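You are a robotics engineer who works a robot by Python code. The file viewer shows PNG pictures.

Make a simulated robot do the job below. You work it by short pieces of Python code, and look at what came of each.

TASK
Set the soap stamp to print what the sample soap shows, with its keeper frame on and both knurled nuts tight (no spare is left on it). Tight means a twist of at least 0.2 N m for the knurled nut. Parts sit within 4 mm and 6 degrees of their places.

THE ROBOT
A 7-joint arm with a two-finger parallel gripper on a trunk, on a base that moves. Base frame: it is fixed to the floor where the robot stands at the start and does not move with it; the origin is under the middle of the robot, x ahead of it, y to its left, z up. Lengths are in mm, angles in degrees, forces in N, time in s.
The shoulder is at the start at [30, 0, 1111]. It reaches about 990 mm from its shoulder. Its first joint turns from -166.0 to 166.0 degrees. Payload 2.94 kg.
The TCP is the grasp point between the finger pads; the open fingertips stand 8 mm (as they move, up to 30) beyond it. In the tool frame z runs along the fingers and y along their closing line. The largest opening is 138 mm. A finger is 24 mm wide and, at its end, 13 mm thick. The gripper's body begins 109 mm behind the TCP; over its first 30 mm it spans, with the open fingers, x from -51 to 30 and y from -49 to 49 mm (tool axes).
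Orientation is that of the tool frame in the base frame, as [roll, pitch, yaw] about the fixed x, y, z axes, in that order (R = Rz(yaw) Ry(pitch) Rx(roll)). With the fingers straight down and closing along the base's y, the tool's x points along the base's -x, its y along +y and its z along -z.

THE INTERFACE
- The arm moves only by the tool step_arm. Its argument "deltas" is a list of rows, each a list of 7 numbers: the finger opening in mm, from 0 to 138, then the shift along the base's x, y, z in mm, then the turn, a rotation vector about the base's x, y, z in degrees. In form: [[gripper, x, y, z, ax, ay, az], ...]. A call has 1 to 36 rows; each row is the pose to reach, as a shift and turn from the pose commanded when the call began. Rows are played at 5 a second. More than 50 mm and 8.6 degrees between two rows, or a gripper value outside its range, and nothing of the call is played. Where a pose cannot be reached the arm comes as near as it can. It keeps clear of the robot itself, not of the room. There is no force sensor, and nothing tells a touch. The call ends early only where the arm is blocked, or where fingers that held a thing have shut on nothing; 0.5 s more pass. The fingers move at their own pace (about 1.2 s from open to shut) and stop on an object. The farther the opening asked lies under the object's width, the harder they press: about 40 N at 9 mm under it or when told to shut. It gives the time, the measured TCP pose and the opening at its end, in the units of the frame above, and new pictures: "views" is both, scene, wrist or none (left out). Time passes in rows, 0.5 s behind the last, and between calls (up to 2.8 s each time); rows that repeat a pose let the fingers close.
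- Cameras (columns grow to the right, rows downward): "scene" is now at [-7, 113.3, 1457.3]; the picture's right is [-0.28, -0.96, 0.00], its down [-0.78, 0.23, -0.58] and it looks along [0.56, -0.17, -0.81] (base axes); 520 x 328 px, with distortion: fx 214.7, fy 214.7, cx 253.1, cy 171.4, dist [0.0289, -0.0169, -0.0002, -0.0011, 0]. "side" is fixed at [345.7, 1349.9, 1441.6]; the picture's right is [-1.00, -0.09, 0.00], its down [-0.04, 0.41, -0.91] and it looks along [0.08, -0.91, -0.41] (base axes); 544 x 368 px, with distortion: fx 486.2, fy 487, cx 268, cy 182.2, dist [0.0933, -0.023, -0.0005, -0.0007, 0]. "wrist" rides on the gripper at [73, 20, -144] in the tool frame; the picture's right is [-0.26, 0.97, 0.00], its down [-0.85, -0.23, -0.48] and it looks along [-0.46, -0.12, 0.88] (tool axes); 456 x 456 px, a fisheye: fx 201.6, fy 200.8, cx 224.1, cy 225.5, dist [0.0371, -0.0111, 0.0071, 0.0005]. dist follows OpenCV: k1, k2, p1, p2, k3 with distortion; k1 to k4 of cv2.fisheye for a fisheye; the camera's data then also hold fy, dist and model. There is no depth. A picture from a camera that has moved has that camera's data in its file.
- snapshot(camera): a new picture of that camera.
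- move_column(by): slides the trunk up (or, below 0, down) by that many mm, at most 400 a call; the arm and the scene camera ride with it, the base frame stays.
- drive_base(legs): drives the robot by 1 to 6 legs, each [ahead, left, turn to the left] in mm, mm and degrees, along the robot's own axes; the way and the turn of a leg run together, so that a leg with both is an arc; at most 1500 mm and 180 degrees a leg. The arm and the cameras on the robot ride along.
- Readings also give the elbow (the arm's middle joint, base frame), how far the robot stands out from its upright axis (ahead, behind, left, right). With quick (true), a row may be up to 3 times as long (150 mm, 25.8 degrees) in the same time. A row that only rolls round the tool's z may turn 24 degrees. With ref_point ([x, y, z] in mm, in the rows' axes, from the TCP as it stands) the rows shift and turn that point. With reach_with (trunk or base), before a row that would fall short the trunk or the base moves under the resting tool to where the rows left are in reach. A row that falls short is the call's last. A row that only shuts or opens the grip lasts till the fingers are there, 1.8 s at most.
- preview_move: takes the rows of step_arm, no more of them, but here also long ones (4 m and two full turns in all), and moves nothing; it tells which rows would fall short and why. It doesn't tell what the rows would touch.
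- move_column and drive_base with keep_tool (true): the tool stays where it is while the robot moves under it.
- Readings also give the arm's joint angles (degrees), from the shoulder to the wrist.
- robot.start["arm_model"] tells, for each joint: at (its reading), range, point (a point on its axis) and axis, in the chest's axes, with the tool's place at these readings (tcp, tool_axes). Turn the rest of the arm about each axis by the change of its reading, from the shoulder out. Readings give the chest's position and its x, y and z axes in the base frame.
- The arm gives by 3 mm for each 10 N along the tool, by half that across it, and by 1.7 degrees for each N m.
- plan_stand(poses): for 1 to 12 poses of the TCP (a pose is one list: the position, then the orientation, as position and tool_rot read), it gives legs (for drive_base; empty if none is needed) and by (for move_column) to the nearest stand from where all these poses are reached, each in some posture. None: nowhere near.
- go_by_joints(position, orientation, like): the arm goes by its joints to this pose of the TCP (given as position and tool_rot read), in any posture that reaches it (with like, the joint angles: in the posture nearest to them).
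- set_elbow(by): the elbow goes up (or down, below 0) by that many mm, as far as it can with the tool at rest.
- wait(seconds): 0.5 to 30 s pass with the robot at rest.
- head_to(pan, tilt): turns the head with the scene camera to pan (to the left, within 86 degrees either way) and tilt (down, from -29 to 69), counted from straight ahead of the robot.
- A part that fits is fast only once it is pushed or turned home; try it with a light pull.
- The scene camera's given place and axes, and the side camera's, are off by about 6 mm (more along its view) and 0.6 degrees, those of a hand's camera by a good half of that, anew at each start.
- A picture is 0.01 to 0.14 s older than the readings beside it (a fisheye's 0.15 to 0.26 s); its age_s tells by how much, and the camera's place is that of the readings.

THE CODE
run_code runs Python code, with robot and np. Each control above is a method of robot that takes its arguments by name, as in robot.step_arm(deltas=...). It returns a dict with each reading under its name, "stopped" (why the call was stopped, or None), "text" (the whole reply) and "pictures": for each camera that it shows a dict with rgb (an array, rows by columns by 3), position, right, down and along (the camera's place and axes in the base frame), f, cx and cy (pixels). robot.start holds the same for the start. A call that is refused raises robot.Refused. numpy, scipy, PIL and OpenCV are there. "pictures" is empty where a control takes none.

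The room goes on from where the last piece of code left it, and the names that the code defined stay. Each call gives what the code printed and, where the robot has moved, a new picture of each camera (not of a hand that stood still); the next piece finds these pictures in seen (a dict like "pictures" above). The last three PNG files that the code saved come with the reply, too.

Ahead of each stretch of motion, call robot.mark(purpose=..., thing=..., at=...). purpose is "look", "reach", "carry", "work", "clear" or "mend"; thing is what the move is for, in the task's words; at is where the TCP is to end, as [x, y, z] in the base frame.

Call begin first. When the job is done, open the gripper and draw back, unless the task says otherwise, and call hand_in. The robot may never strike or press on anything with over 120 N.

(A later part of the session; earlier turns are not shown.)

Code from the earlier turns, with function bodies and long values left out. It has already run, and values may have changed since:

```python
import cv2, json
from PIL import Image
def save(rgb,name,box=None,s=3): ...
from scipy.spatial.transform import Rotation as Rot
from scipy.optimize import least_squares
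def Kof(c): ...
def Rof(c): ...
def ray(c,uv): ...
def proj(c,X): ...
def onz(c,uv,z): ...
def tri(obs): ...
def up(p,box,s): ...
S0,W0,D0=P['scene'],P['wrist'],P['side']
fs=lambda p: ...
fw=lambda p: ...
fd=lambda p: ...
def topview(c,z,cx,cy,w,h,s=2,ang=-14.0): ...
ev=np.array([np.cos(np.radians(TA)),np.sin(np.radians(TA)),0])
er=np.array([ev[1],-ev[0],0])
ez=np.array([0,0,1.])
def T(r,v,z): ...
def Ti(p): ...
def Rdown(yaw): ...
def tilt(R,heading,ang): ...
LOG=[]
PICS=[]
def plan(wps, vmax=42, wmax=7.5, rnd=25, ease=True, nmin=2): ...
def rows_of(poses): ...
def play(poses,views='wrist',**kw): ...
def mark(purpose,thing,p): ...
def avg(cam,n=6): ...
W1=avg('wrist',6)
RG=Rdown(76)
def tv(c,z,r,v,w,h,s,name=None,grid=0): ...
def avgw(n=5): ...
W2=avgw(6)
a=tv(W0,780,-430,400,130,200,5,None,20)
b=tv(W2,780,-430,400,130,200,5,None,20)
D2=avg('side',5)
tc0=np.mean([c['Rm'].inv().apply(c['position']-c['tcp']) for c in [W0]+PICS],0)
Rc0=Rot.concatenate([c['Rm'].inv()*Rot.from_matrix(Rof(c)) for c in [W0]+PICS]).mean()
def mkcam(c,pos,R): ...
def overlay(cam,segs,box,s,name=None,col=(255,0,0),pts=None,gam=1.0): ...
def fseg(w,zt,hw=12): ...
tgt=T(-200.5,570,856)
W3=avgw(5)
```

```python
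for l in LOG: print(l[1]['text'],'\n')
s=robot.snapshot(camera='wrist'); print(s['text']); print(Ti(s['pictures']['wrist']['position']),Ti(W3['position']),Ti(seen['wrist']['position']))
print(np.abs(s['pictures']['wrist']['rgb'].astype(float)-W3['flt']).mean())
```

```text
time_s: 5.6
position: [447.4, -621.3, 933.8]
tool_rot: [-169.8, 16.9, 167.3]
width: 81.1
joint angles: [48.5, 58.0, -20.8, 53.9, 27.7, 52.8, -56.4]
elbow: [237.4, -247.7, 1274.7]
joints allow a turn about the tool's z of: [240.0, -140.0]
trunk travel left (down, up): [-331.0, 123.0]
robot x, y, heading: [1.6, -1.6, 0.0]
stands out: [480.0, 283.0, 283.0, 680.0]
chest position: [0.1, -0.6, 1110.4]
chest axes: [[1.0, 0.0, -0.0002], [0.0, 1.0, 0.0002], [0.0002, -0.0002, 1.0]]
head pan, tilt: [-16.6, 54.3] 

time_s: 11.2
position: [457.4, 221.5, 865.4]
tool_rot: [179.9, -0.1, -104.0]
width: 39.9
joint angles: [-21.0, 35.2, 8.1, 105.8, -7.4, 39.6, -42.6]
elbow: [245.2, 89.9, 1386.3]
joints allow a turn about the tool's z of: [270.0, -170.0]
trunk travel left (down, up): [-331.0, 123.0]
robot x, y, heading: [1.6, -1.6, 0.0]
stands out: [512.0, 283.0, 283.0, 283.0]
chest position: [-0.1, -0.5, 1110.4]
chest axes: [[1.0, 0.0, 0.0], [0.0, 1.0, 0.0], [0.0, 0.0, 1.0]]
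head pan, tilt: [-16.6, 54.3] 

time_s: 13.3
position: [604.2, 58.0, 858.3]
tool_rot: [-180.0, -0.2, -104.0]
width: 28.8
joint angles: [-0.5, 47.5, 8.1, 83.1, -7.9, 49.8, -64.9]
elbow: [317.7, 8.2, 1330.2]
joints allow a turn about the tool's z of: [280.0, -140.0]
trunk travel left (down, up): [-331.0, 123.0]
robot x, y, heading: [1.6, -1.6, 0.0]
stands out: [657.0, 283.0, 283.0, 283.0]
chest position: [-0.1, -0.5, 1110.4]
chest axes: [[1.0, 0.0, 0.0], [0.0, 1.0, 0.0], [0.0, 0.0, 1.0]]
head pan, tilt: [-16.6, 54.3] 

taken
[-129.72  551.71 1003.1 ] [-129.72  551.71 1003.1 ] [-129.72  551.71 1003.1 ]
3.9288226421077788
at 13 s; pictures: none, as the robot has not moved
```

```python
from scipy.ndimage import map_coordinates, gaussian_filter1d, gaussian_filter
RT=Rot.from_matrix(np.array([er,ev,ez]))  # base -> table frame
VW=[W0,PICS[1],PICS[2]]
allv=[W0]+PICS
tc0=np.mean([c['Rm'].inv().apply(c['position']-c['tcp']) for c in allv],0); print(tc0)
tc0=np.array([72.6,20.1,-144.4])
Rc0=Rot.concatenate([c['Rm'].inv()*Rot.from_matrix(Rof(c)) for c in allv]).mean()
def toolread(c):
    R2=Rot.from_matrix(Rof(c))*Rc0.inv(); R=Rot.concatenate([R2,c['Rm']]).mean()
    p=(c['tcp']+c['position']-R.apply(tc0))/2
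    return RT.apply(p),RT*R
M=dict(hx=0,hy=1.5,hz=0,ha=0,hb=0,hc=0,
 sr=-264,sv=386,sa=-0.3,sz=785,sL=163,sW=80,cL=94,cW=24.3,cP=36.5,cD=6,tz=767,
 br=-263,bv=577,ba=-0.3,bz=773,bL=320,bW=140,
 kr=-432,kv=397,ka=89.2,kz=780,kL=165,kW=75,wL=95,wW=18,wP=37)
def rz(a): a=np.radians(a); return np.array([[np.cos(a),-np.sin(a),0],[np.sin(a),np.cos(a),0],[0,0,1]])
def HE(M): return tc0+[M['hx'],M['hy'],M['hz']], Rot.from_rotvec([M['ha'],M['hb'],M['hc']],degrees=True)*Rc0
def toolof(c,d=None):
    if 'tr' not in c: c['tr']=toolread(c)
    p,R=c['tr']; d=c.get('d',np.zeros(6)) if d is None else d
    return p+d[:3],Rot.from_rotvec(d[3:],degrees=True)*R
def camof(c,M,d=None):
    p,R=toolof(c,d); t,Rc=HE(M); return mkcam(c,p+R.apply(t),R*Rc)
def rect(o,a,cx,cy,L,W,z):
    q=np.array([[cx-L/2,cy-W/2,0],[cx+L/2,cy-W/2,0],[cx+L/2,cy+W/2,0],[cx-L/2,cy+W/2,0]])@rz(a).T+[o[0],o[1],z]
    return np.stack([q,np.roll(q,-1,0)],1)
def EDG(M):
    s=(M['sr'],M['sv']);b=(M['br'],M['bv']);k=(M['kr'],M['kv'])
    return np.concatenate([rect(s,M['sa'],0,0,M['sL'],M['sW'],M['sz']),rect(s,M['sa'],0,0,M['sL'],M['sW'],M['tz']),
     rect(s,M['sa'],0,M['cP']/2,M['cL'],M['cW'],M['sz']),rect(s,M['sa'],0,M['cP']/2,M['cL'],M['cW'],M['sz']-M['cD']),
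     rect(s,M['sa'],0,-M['cP']/2,M['cL'],M['cW'],M['sz']),rect(s,M['sa'],0,-M['cP']/2,M['cL'],M['cW'],M['sz']-M['cD']),
     rect(b,M['ba'],0,0,M['bL'],M['bW'],M['bz']),rect(b,M['ba'],0,0,M['bL'],M['bW'],M['tz']),
     rect(k,M['ka'],0,0,M['kL'],M['kW'],M['kz']),rect(k,M['ka'],0,0,M['kL'],M['kW'],M['kz']-2),
     rect(k,M['ka'],0,M['wP']/2,M['wL'],M['wW'],M['kz']),rect(k,M['ka'],0,M['wP']/2,M['wL'],M['wW'],M['kz']-2),
     rect(k,M['ka'],0,-M['wP']/2,M['wL'],M['wW'],M['kz']),rect(k,M['ka'],0,-M['wP']/2,M['wL'],M['wW'],M['kz']-2)])
for c,n,box in zip(VW,'abc',[(100,180,300,320),(10,40,320,300),(130,80,400,330)]):
    overlay(camof(c,M),EDG(M),box,5,n+'.png',gam=.8)
```

```text
[  72.26   20.25 -144.61]
at 13 s; pictures: a.png, b.png, c.png
```

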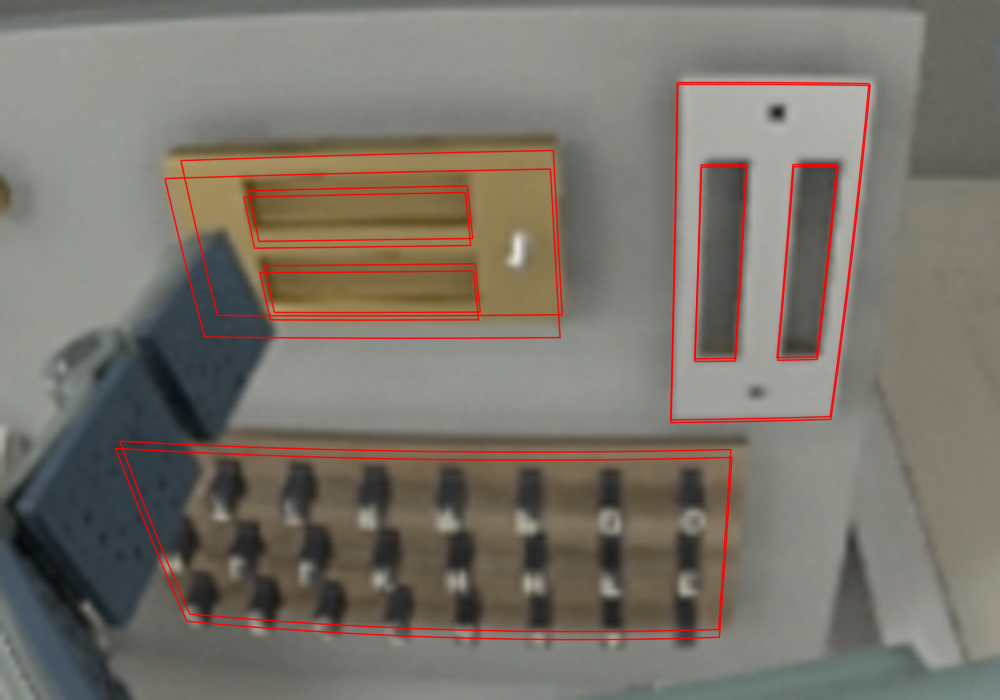

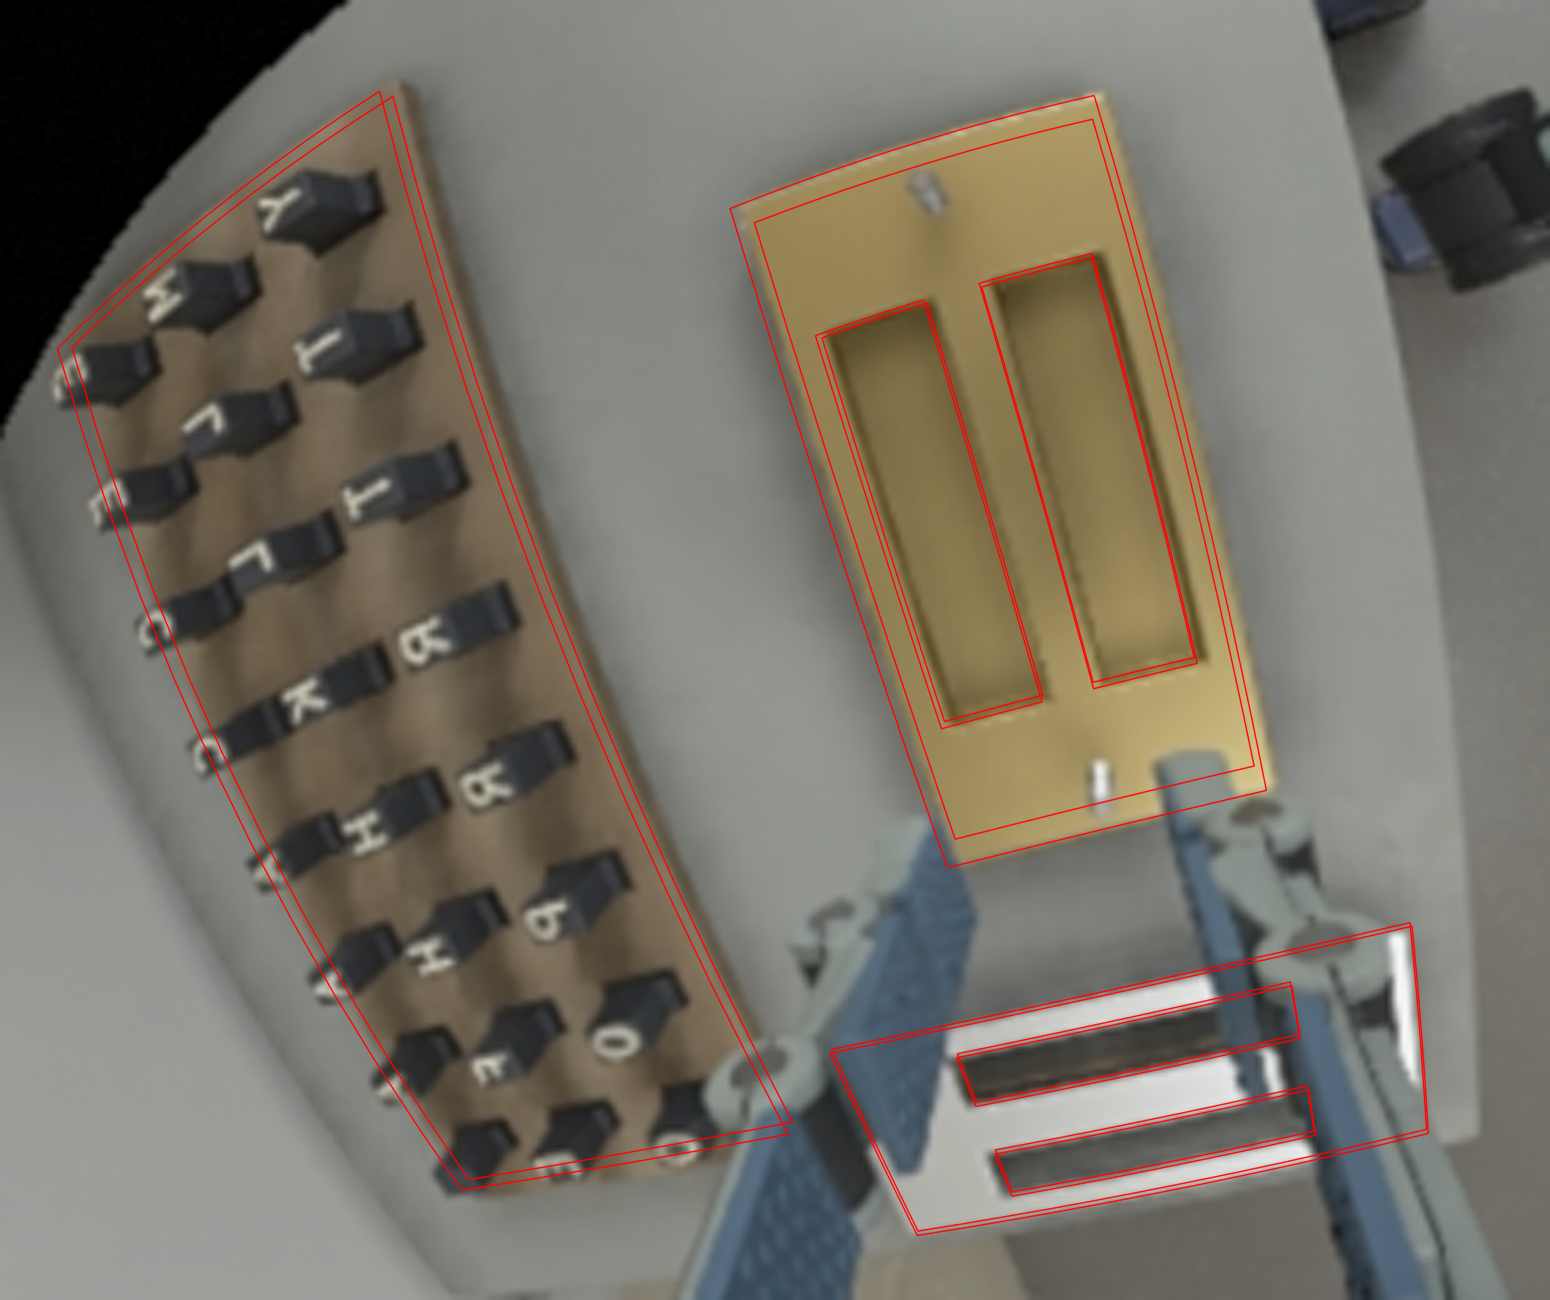

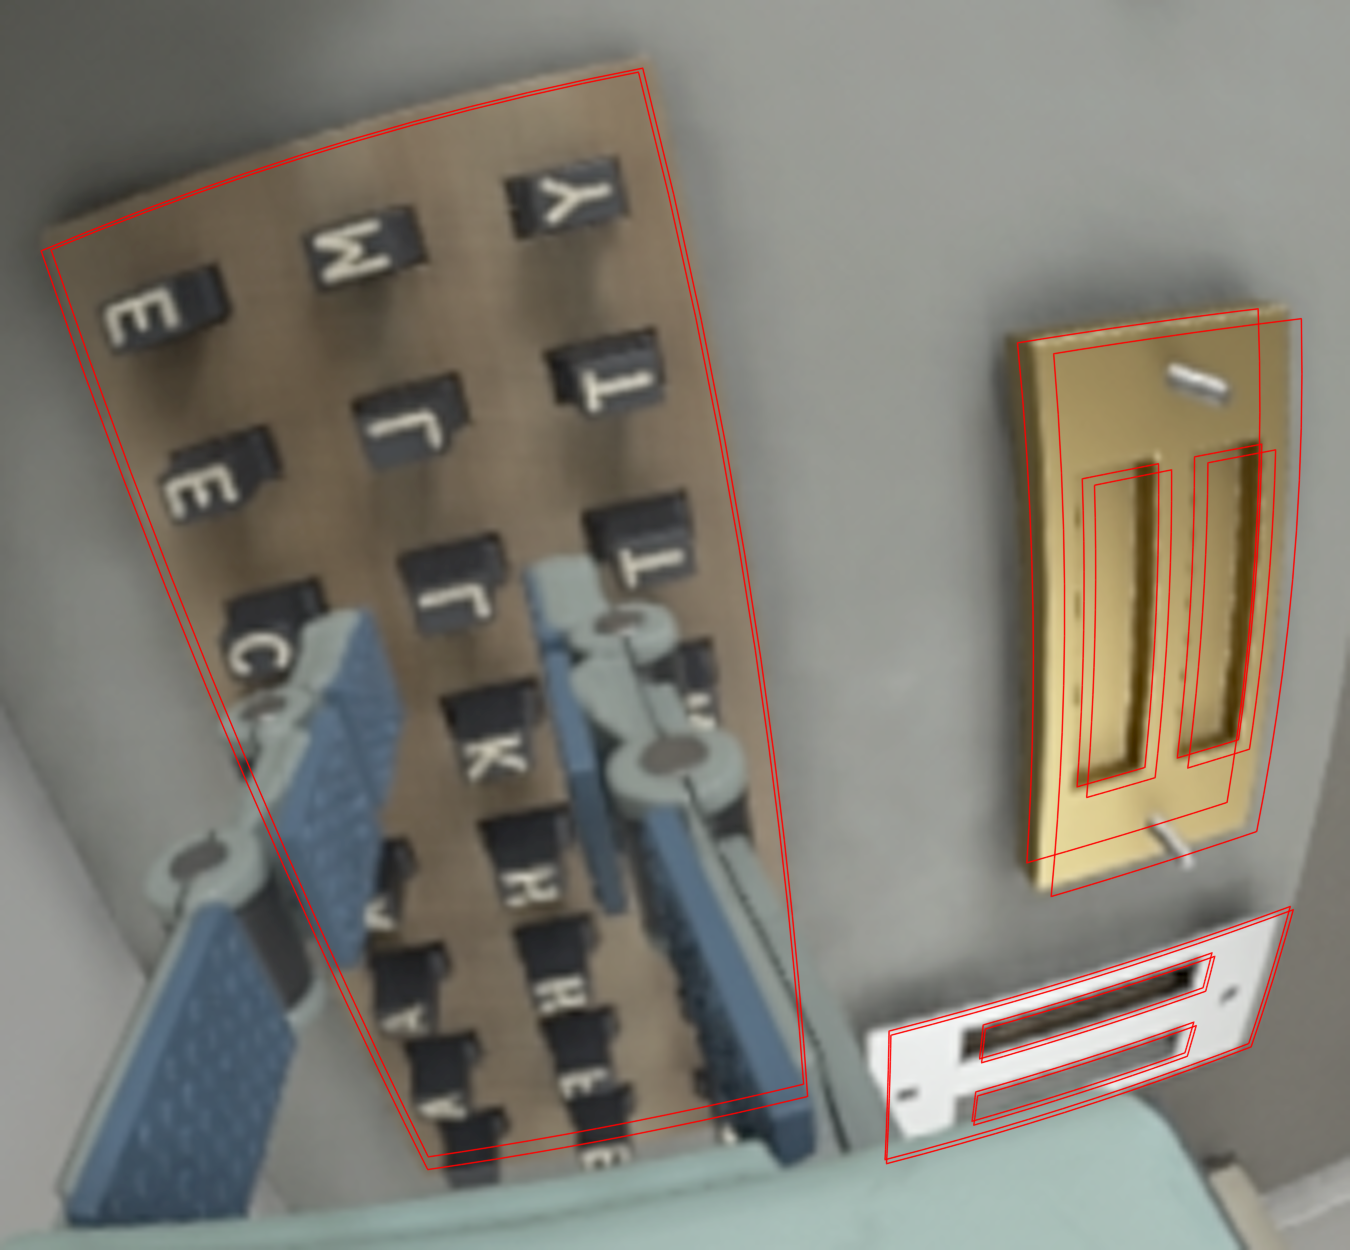

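```python
# corner index in EDG: rect k*4 + (0 near-left,1 near-right,2 far-right,3 far-left); keeper is turned 90: 0 near-right,1 far-right,2 far-left,3 near-left
man=[(0,(100,180),{0:(556,150),3:(562,324),1:(164,160),16:(470,174),19:(472,232),17:(244,180),18:(255,236),8:(476,253),11:(479,306),32:(680,77),35:(874,79),34:(832,415),33:(673,416),24:(747,446)}),
(1,(10,40),{2:(740,207),1:(1106,94),0:(1279,787),3:(957,864),10:(826,333),9:(934,298),8:(1051,699),11:(951,726),18:(990,281),17:(1104,251),16:(1209,660),19:(1104,686),25:(396,80)}),
(2,(130,80),{2:(1035,346),1:(1290,310),0:(1246,828),3:(1038,891),6:(1005,334),26:(42,232),25:(648,58),33:(868,1033),32:(1278,912),35:(1247,1043)})]
PRI=dict(hx=(0,2.2),hy=(0,2.2),hz=(0,3),ha=(0,.25),hb=(0,.25),hc=(0,.25))
SD=np.array([.5,.5,.5,.08,.08,.08])
def solve(resf,keys,views,loss='soft_l1',show=True):
    x0=np.r_[[M[k] for k in keys],np.concatenate([c.get('d',np.zeros(6)) for c in views])]; M0=dict(M); n=len(keys)
    def f(x):
        m=dict(M); m.update(zip(keys,x[:n])); ds=x[n:].reshape(-1,6)
        r=resf(m,ds)
        r=np.sign(r)*np.sqrt(4*np.log1p(r*r/4)) if loss=='cauchy' else r
        pr=[(m[k]-PRI[k][0])/PRI[k][1] if k in PRI else (m[k]-M0[k])/20 for k in keys]
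        return np.r_[r,pr,(ds/SD).ravel()]
    s=least_squares(f,x0,diff_step=None,x_scale='jac')
    M.update(zip(keys,s.x[:n])); sd=np.sqrt(np.diag(np.linalg.inv(s.jac.T@s.jac)))
    for c,d in zip(views,s.x[n:].reshape(-1,6)): c['d']=d
    if show:
        print('rms',np.sqrt(np.mean(s.fun**2)).round(2),len(s.fun),' '.join(f'{k}={M[k]:.2f}({e:.2f})' for k,e in zip(keys,sd)))
        for c in views: print('  d',c['d'])
    return s
def rman(m,ds):
    E=EDG(m);o=[]
    for i,b,d in man:
        cam=camof(VW[i],m,ds[i]); o.append((proj(cam,E[list(d),0])-up(list(d.values()),b,5)).ravel()/.4)
    return np.concatenate(o)
s=solve(rman,list(M),VW)
```

```text
rms 0.62 124 hx=1.34(1.31) hy=2.24(1.09) hz=-0.51(2.87) ha=0.14(0.15) hb=-0.17(0.14) hc=-0.23(0.15) sr=-263.91(0.95) sv=383.96(0.84) sa=-0.05(0.18) sz=777.96(3.02) sL=167.89(0.67) sW=83.07(0.46) cL=96.78(0.48) cW=25.40(0.31) cP=37.76(0.33) cD=6.00(20.00) tz=761.54(3.20) br=-265.55(1.08) bv=576.83(1.17) ba=-0.68(0.25) bz=768.47(3.12) bL=333.19(1.48) bW=142.86(0.92) kr=-434.93(0.79) kv=398.09(0.78) ka=89.54(0.28) kz=774.88(3.11) kL=169.62(0.89) kW=75.33(0.76) wL=95.00(20.00) wW=18.00(20.00) wP=37.00(20.00)
  d [-0.11  0.02  0.18  0.04  0.01  0.02]
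  d [ 0.11  0.23 -0.11  0.01 -0.   -0.05]
  d [ 0.   -0.24 -0.05  0.02 -0.01  0.05]
at 13 s; pictures: none, as the robot has not moved
```

```python
def ztip(w): return np.interp(w,[0,17,29,40,81,110,138],[29,30,30,29.5,24,17.5,8])
def boxpts(lo,hi): return np.array([[x,y,z] for x in(lo[0],hi[0]) for y in(lo[1],hi[1]) for z in(lo[2],hi[2])],float)
def fillhull(mask,cam,pts,val=1):
    q=proj(cam,pts).astype(np.float32); h=cv2.convexHull(q); cv2.fillConvexPoly(mask,(h*16).astype(np.int32),val,8,4)
def gmask(c,M):
    t,Rc=HE(M); cam=mkcam(c,t,Rc); m=np.zeros((456,456),np.uint8); w=c['w']; zt=ztip(w)
    for sg in(-1,1):
        fillhull(m,cam,boxpts((-13,sg*(w/2-.5),zt-62),(13,sg*(w/2+14),zt+.5)))
        fillhull(m,cam,boxpts((-15,sg*(w/2+3),zt-75),(16,sg*(w/2+23),zt-18)))
        fillhull(m,cam,np.r_[boxpts((-15,sg*(w/2),zt-75),(16,sg*(w/2+23),zt-60)),boxpts((-15,sg*18,-112),(15,sg*38,-108))])
    cv2.fillPoly(m,[np.array([[40,400],[78,330],[130,327],[285,307],[352,295],[366,302],[410,385],[400,456],[40,456]])],1)
    yy,xx=np.mgrid[:456,:456]; m[np.hypot(xx-224,yy-226)>228]=1
    return m
def measure(c,cam,E,ids,mask,rng=1.6,step=9,trim=2.5,minc=5,img=None):
    img=c.get('flt',c['rgb'].astype(np.float32)) if img is None else img; out=[]
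    mk=cv2.dilate(mask,np.ones((5,5),np.uint8)) if mask is not None else np.zeros((456,456),np.uint8)
    ts=np.arange(-4,4.01,.2)
    for i in ids:
        A,B=E[i]; q=proj(cam,np.linspace(A,B,10)); L=np.linalg.norm(np.diff(q,axis=0),axis=1).sum()
        if L<2*trim+2: continue
        n=max(1,int(round((L-2*trim)/step))); b=np.linspace(trim/L,1-trim/L,n+1)
        for j in range(n):
            u=np.linspace(b[j],b[j+1],11); q=proj(cam,A+u[:,None]*(B-A))
            if q.min()<4 or q.max()>451 or mk[q[:,1].round().astype(int),q[:,0].round().astype(int)].any(): continue
            t=q[-1]-q[0]; nn=np.array([-t[1],t[0]])/np.linalg.norm(t)
            G=q[:,None,:]+ts[None,:,None]*nn
            pr=np.stack([cv2.remap(img[...,k],G[...,0].astype(np.float32),G[...,1].astype(np.float32),cv2.INTER_CUBIC).mean(0) for k in range(3)],-1)
            g=np.linalg.norm(gaussian_filter1d(pr,2,axis=0,order=1),axis=1)/.2
            ok=np.where(np.abs(ts)<=rng)[0]; k=ok[np.argmax(g[ok])]
            if k in(ok[0],ok[-1]) or g[k]<minc: continue
            dd=(g[k-1]-g[k+1])/(2*(g[k-1]-2*g[k]+g[k+1]))
            out.append((i,u[5],*(q[5]+(ts[k]+.2*dd)*nn),*nn,np.hypot(.2,3/g[k])))
    return np.array(out).reshape(-1,7)
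def eres(cam,E,o):
    i=o[:,0].astype(int); X=E[i,0]+o[:,1:2]*(E[i,1]-E[i,0])
    return ((proj(cam,X)-o[:,2:4])*o[:,4:6]).sum(1)/o[:,6]
def visids(cam,E,groups):
    ids=[]
    for g in groups:
        hole=g in(1,2,5,6)
        for k in range(4):
            i=g*8+k; A,B=E[i]; mid=(A+B)/2; nrm=np.cross(B-A,[0,0,1])*(-1 if hole else 1)
            if (cam['position']-mid)@nrm<=0: ids.append(i); continue
            q=proj(cam,[mid,mid+(B-A)*.01,E[i+4].mean(0)]); t=q[1]-q[0]; t/=np.linalg.norm(t); wpx=abs(t[0]*(q[2]-q[0])[1]-t[1]*(q[2]-q[0])[0])
            if wpx>2.3: ids+=[i,i+4]
            elif wpx<.5 and not g in(1,2): ids.append(i)
    return ids
RACK={}  # (row,col)->(r,v,yaw)
for i in range(3):
    for j in range(8): RACK[i,j]=np.array([-265.5+(j-3.5)*40,577+(1-i)*46,-.5])
def typemask(m,cam,M,pad=2):
    for k,(r_,v_,a_) in RACK.items(): fillhull(m,cam,boxpts((r_-6-pad,v_-11-pad,M['bz']),(r_+6+pad,v_+11+pad,M['bz']+28)))
    for k,(r_,v_,a_) in SET.items(): fillhull(m,cam,boxpts((r_-6.5,v_-12.5,M['sz']-1),(r_+6.5,v_+12.5,M['sz'])));fillhull(m,cam,boxpts((r_-6.5,v_-9,M['sz']-5),(r_+6.5,v_+9,M['sz']+22)))
SET={}
def remeasure(c,groups=range(7),rng=1.6):
    cam=camof(c,M); E=EDG(M); m=gmask(c,M); typemask(m,cam,M)
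    if c.get('held'):
        fillhull(m,mkcam(c,*HE(M)),boxpts((-16,-13,14),(0,13,49)))
    c['eo']=measure(c,cam,E,visids(cam,E,groups),m,rng)
def FED(m,c,i):
    w=m[f'w{i}'];z=m[f'z{i}'];hw=m['fw']/2;S=[]
    for sg in(-1,1):
        y=sg*w/2; y2=sg*(w/2+m[f'p{i}'])
        S+=[((hw-1,y,z),(-hw+1,y,z)),((-hw,y,z),(-hw,y2,z-28)),((hw,y+sg,z),(hw,y+sg*12,z))]
    return np.array(S,float)
M['fw']=24;PRI['fw']=(24,.4)
FV=[W0,PICS[0],PICS[1],PICS[2]]; PICS[0]['rgb']=W1['rgb'];PICS[0]['flt']=W1['flt']
for i,c in enumerate(FV):
    M[f'w{i}']=c['w'];PRI[f'w{i}']=(c['w'],.5);M[f'z{i}']=ztip(c['w']);PRI[f'z{i}']=(ztip(c['w']),[.4,3,1,.7][i]);M[f'p{i}']=0;PRI[f'p{i}']=(0,.3)
M.update(wL=97,wW=18.5,wP=38)
def redge(m,ds):
    E=EDG(m); o=[eres(camof(c,m,d),E,c['eo']) for c,d in zip(VW,ds)]
    t,Rc=HE(m); o+=[eres(mkcam(c,t,Rc),FED(m,c,i),c['fo']) for i,c in enumerate(FV)]
    return np.concatenate(o)
for it in range(2):
    for c in VW: remeasure(c)
    for i,c in enumerate(FV): c['fo']=measure(c,mkcam(c,*HE(M)),FED(M,c,i),[0,1,3,5]+([4] if i<2 else [])+([2] if i==3 else []),None,2.2,7,2)
    s=solve(redge,list(M),VW,'cauchy',it==1)
overlay(camof(W2,M),EDG(M),(130,45,320,300),6,'a.png',gam=.8,pts=W2['eo'][:,2:4])
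overlay(camof(W3,M),EDG(M),(270,120,400,320),7,'b.png',gam=.8,pts=W3['eo'][:,2:4])
Image.fromarray(np.vstack([overlay(mkcam(c,*HE(M)),FED(M,c,i),(110,180,350,270),5,None,gam=.8,pts=c['fo'][:,2:4]) for i,c in enumerate(FV)])).save('c.png')
```

```text
rms 0.73 387 hx=-0.15(0.36) hy=1.41(0.32) hz=-0.09(0.62) ha=-0.13(0.09) hb=-0.09(0.10) hc=-0.30(0.09) sr=-264.75(0.40) sv=383.80(0.38) sa=0.05(0.11) sz=775.98(0.80) sL=170.16(0.40) sW=82.88(0.20) cL=98.22(0.40) cW=26.28(0.16) cP=37.98(0.16) cD=9.36(0.22) tz=760.14(0.85) br=-267.10(0.59) bv=590.99(7.29) ba=-0.52(0.11) bz=768.74(0.85) bL=335.04(0.92) bW=173.53(14.52) kr=-436.80(0.53) kv=398.26(0.51) ka=89.24(0.15) kz=774.79(0.87) kL=168.52(0.57) kW=76.11(0.28) wL=98.17(0.61) wW=18.68(0.21) wP=37.73(0.18) fw=23.08(0.23) w0=137.81(0.42) z0=7.98(0.36) p0=0.17(0.26) w1=81.40(0.32) z1=26.32(0.68) p1=0.49(0.25) w2=40.22(0.22) z2=29.67(0.56) p2=0.29(0.25) w3=29.01(0.29) z3=30.08(0.50) p3=0.25(0.27)
  d [-0.38  0.22 -0.06  0.01  0.05 -0.  ]
  d [ 0.17 -0.06  0.42 -0.   -0.04  0.01]
  d [ 0.21 -0.17 -0.36  0.06  0.04  0.05]
at 13 s; pictures: a.png, b.png, c.png
```

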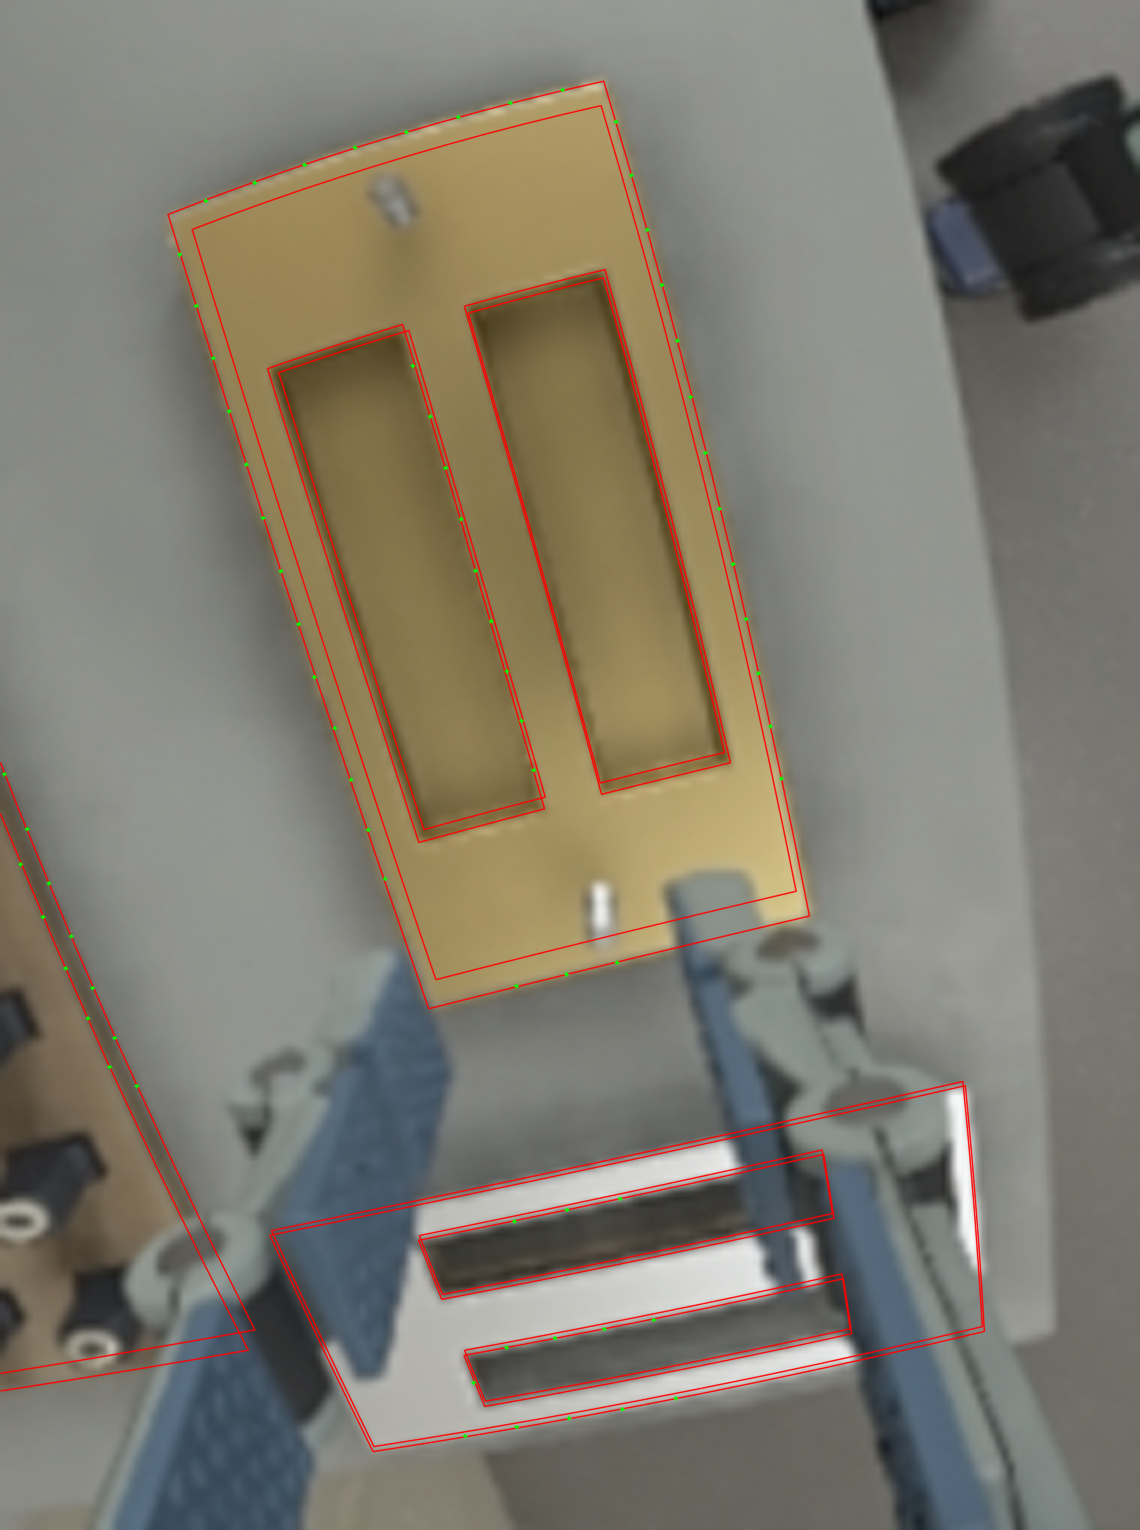

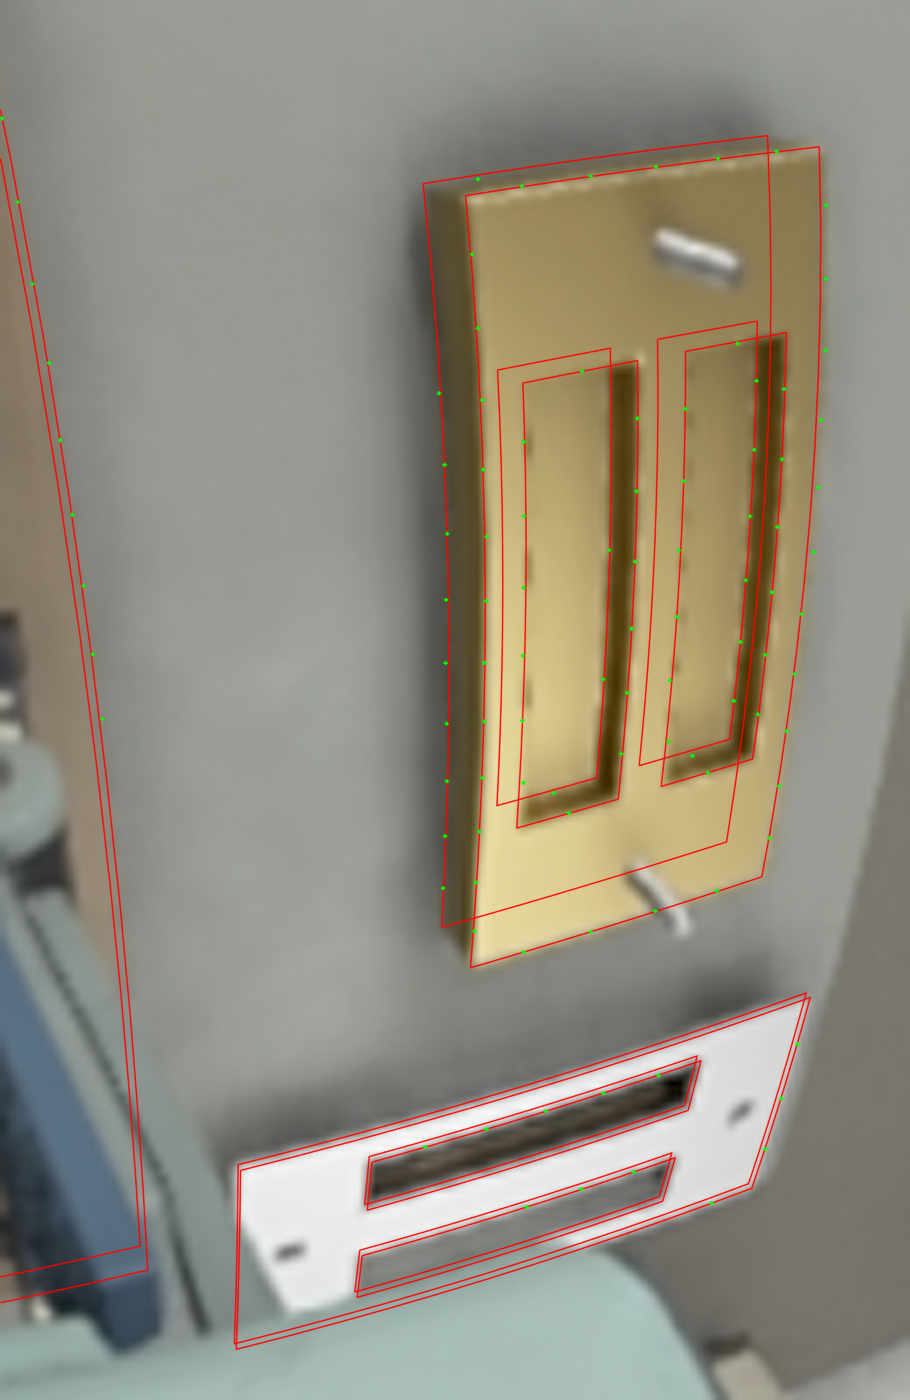

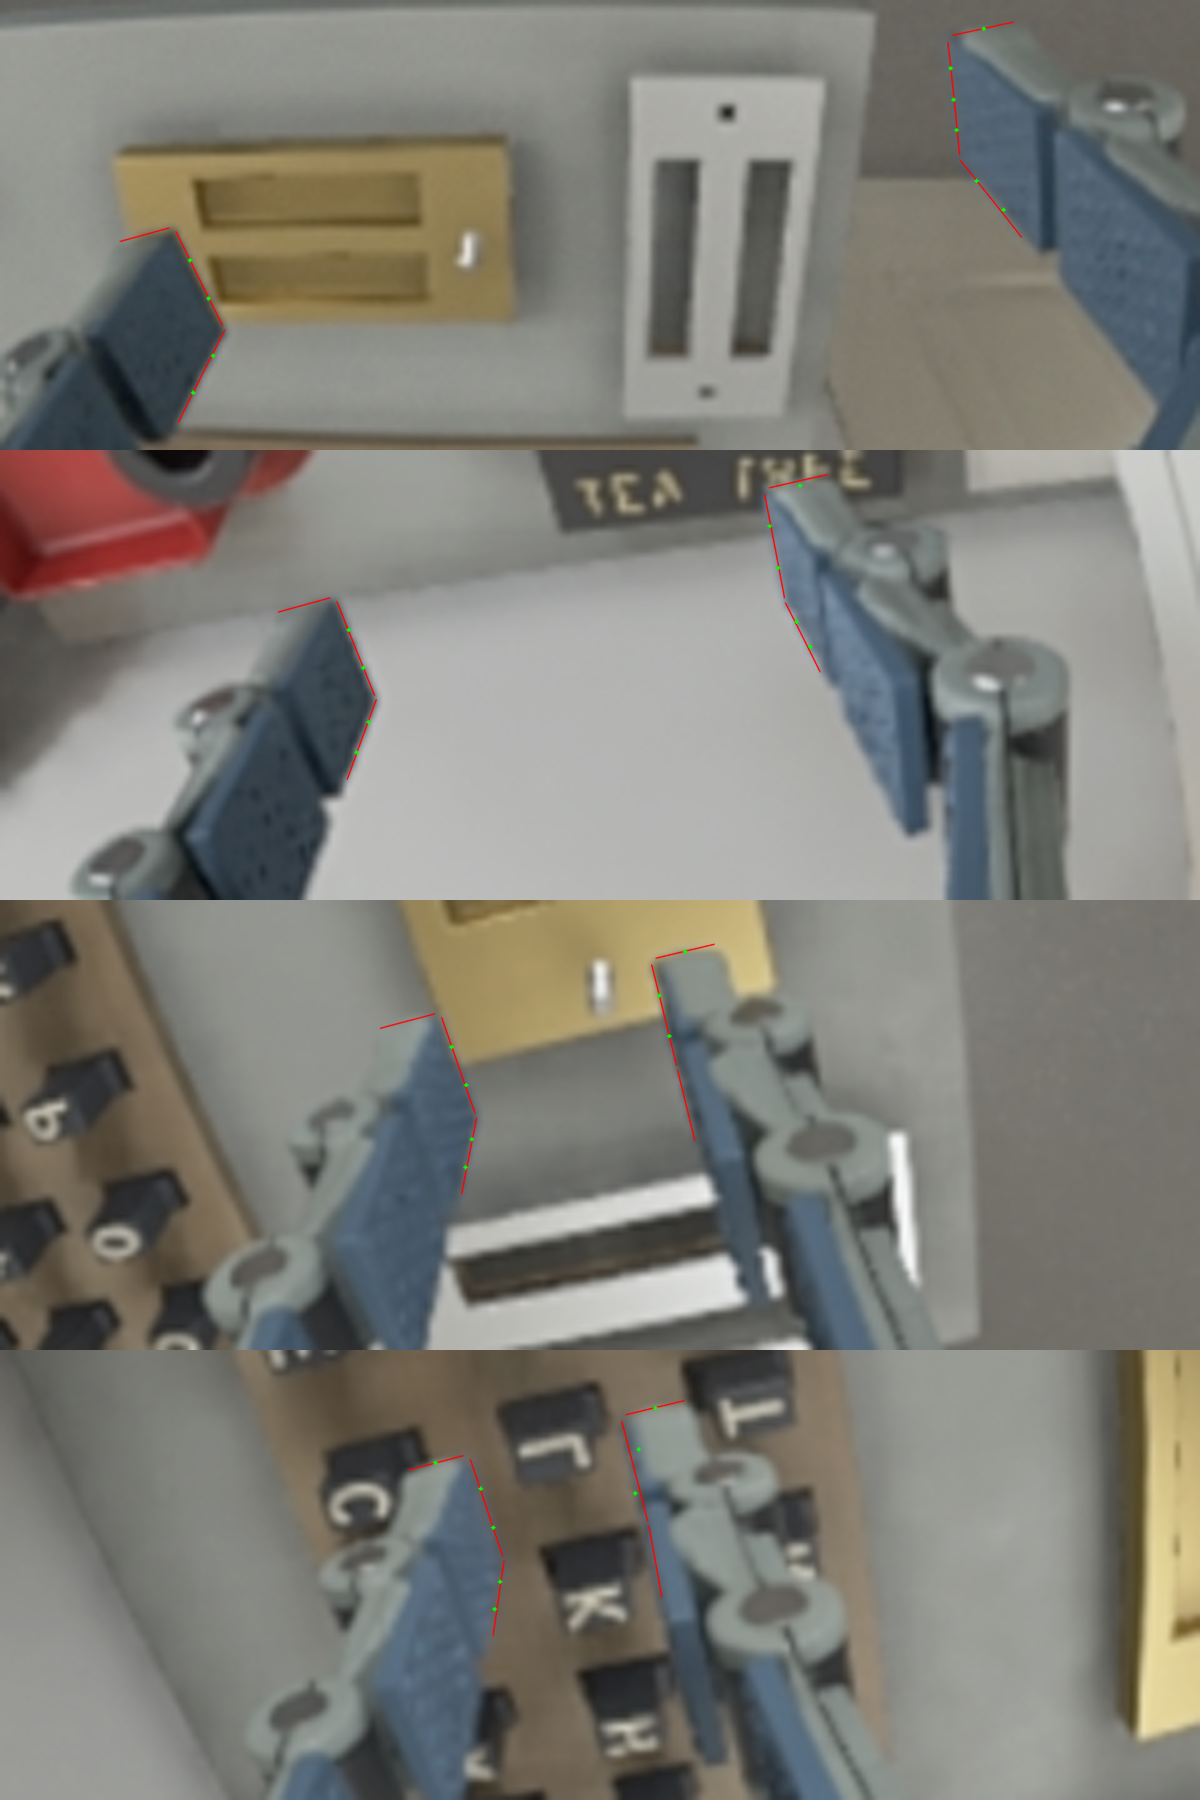

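```python
M['bv']=M['bv']-M['bW']/2+72; M['bW']=144; PRI['bW']=(144,1)
TD=dict(w=12,d=18,h=27,fd=24.5,fh=7)
BE=[(a,b) for a in range(8) for b in range(a+1,8) if bin(a^b).count('1')==1]
def tboxes(D): return [boxpts((-D['w']/2,-D['fd']/2,0),(D['w']/2,D['fd']/2,D['fh'])),boxpts((-D['w']/2,-D['d']/2,D['fh']),(D['w']/2,D['d']/2,D['h']))]
def sdf_hull(q,G):
    h=q[cv2.convexHull(q.astype(np.float32),returnPoints=False).ravel()]; e=np.roll(h,-1,0)-h; L=np.linalg.norm(e,axis=1); k=L>1e-3
    n=np.c_[e[:,1],-e[:,0]][k]/L[k,None]; h=h[k]; n*=np.sign(((h-q.mean(0))*n).sum(1))[:,None]
    return (G@n.T-(h*n).sum(1)).max(-1)
def tpts(pose,z,D): return [b@rz(pose[2]).T+[pose[0],pose[1],z] for b in tboxes(D)]
def tsdf(cam,B,G): return np.minimum(*[sdf_hull(proj(cam,b),G) for b in B])
def edgels(c,sig=.7,thr=4):
    # sub-pixel edge points of the red channel, with gradient direction
    if 'eg' in c: return c['eg']
    I=c.get('flt',c['rgb'].astype(np.float32))@np.array([.5,.5,0],np.float32)
    I=cv2.resize(I,None,fx=2,fy=2,interpolation=cv2.INTER_CUBIC)
    gx=gaussian_filter(I,2*sig,order=(0,1))*2;gy=gaussian_filter(I,2*sig,order=(1,0))*2;g=np.hypot(gx,gy)
    y,x=np.nonzero(g>thr); nx=gx[y,x]/g[y,x];ny=gy[y,x]/g[y,x]
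    a=map_coordinates(g,[y-ny,x-nx],order=1);b=map_coordinates(g,[y+ny,x+nx],order=1);m=g[y,x];k=(m>a)&(m>=b)
    t=((a-b)/(2*(a-2*m+b)-1e-9))
    c['eg']=np.c_[(x+t*nx+.5)/2-.5,(y+t*ny+.5)/2-.5,nx,ny,m][k]; return c['eg']
def pick_edgels(c,cam,B,mask,rng,others=(),top=1.8):
    e=edgels(c); q=proj(cam,np.vstack(B)); lo=q.min(0)-4;hi=q.max(0)+4
    e=e[((e[:,:2]>lo)&(e[:,:2]<hi)).all(1)]
    if mask is not None: e=e[mask[np.clip(e[:,1].round().astype(int),0,455),np.clip(e[:,0].round().astype(int),0,455)]==0]
    if not len(e): return e
    s0=tsdf(cam,B,e[:,:2]); s1=tsdf(cam,B,e[:,:2]+.3*e[:,2:4]); k=(np.abs(s0)<rng)&((s1-s0)/.3>.93)
    if top: k&=sdf_hull(proj(cam,B[1][1::2]),e[:,:2])>top
    for O in others: k&=tsdf(cam,O,e[:,:2])>2.5
    return e[k]
def rackobs(c,keys,rng):
    cam=camof(c,M); m=cv2.dilate(gmask(c,M),np.ones((3,3),np.uint8)); o={}
    for k in keys:
        oth=[tpts(RACK[j],M['bz'],TD) for j in RACK if j!=k and abs(j[0]-k[0])<2 and abs(j[1]-k[1])<2]
        o[k]=pick_edgels(c,cam,tpts(RACK[k],M['bz'],TD),m,rng,oth,top=0 if (k==(0,0) or rng>2) else 1.8)
    return cam,o
def fitrack(views,keys,rng,dims=False):
    ob=[rackobs(c,keys,rng) for c in views]; dk=['w','d','h','fd','fh'] if dims else []
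    x0=np.r_[np.concatenate([RACK[k] for k in keys]),[TD[k] for k in dk],M['bz']]; n=3*len(keys)
    def f(x):
        D=dict(TD);D.update(zip(dk,x[n:])); r=[]
        for i,k in enumerate(keys):
            B=tpts(x[3*i:3*i+3],x[-1],D)
            r+=[tsdf(cam,B,o[k][:,:2])/.4 for cam,o in ob if len(o[k])]
            r.append((x[3*i:3*i+3]-[*x0[3*i:3*i+2],M['ba']])/[5,5,1])
        r.append((x[n:-1]-x0[n:-1])/2); r.append([(x[-1]-x0[-1])/(2 if dims else .05)])
        return np.concatenate(r)
    s=least_squares(f,x0,loss='soft_l1',max_nfev=12)
    for i,k in enumerate(keys): RACK[k]=s.x[3*i:3*i+3]
    TD.update(zip(dk,s.x[n:])); return s.x[-1],np.sqrt(np.mean(s.fun**2))
for k in RACK: RACK[k]=np.r_[(rz(M['ba'])@[(k[1]-3.5)*40,(1-k[0])*46,0])[:2]+[M['br'],M['bv']],M['ba']]
for rng in(3,2.2):
    for k in list(RACK): fitrack([W2,W3],[k],rng)
for _ in range(2): print(fitrack([W0,W2,W3],list(RACK),1.5,True),TD)
for i in range(3): print([RACK[i,j].round(1).tolist() for j in range(8)])
def tsegs(B): return [(b[i],b[j]) for b in B for i,j in BE]
sg=sum([tsegs(tpts(RACK[k],M['bz'],TD)) for k in RACK],[])
overlay(camof(W3,M),sg,(140,100,285,250),9,'a.png',gam=.7)
overlay(camof(W2,M),sg,(15,65,160,285),6,'b.png',gam=.7);
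```

```text
(np.float64(767.5209087743453), np.float64(0.8978641611200778)) {'w': np.float64(13.704930049661678), 'd': np.float64(13.689782874120445), 'h': np.float64(25.004671564378214), 'fd': np.float64(25.388613534687682), 'fh': np.float64(2.5562454519398132)}
(np.float64(768.0529899485662), np.float64(0.8878232788911347)) {'w': np.float64(13.985699698305607), 'd': np.float64(13.170535343708943), 'h': np.float64(25.098016502951857), 'fd': np.float64(26.05722563524431), 'fh': np.float64(1.268853656104845)}
[[-407.0, 623.9, 3.8], [-367.1, 623.2, 0.9], [-327.1, 622.5, 1.3], [-287.0, 621.4, 4.4], [-247.4, 623.8, -0.8], [-207.5, 621.9, -2.6], [-167.3, 621.3, -1.4], [-127.7, 620.8, -0.0]]
[[-407.5, 577.8, 2.2], [-367.5, 577.2, -0.1], [-327.7, 576.8, -0.4], [-287.6, 576.5, -0.4], [-247.8, 576.3, -2.4], [-208.0, 575.8, -1.9], [-167.8, 575.3, -1.7], [-128.1, 575.0, 0.1]]
[[-407.0, 531.5, 3.9], [-368.1, 531.4, -0.5], [-328.1, 531.2, -0.6], [-288.1, 530.9, -1.6], [-248.5, 530.6, -1.3], [-208.5, 529.9, -1.4], [-168.3, 529.2, -1.4], [-128.5, 528.7, -2.4]]
at 13 s; pictures: a.png, b.png
```

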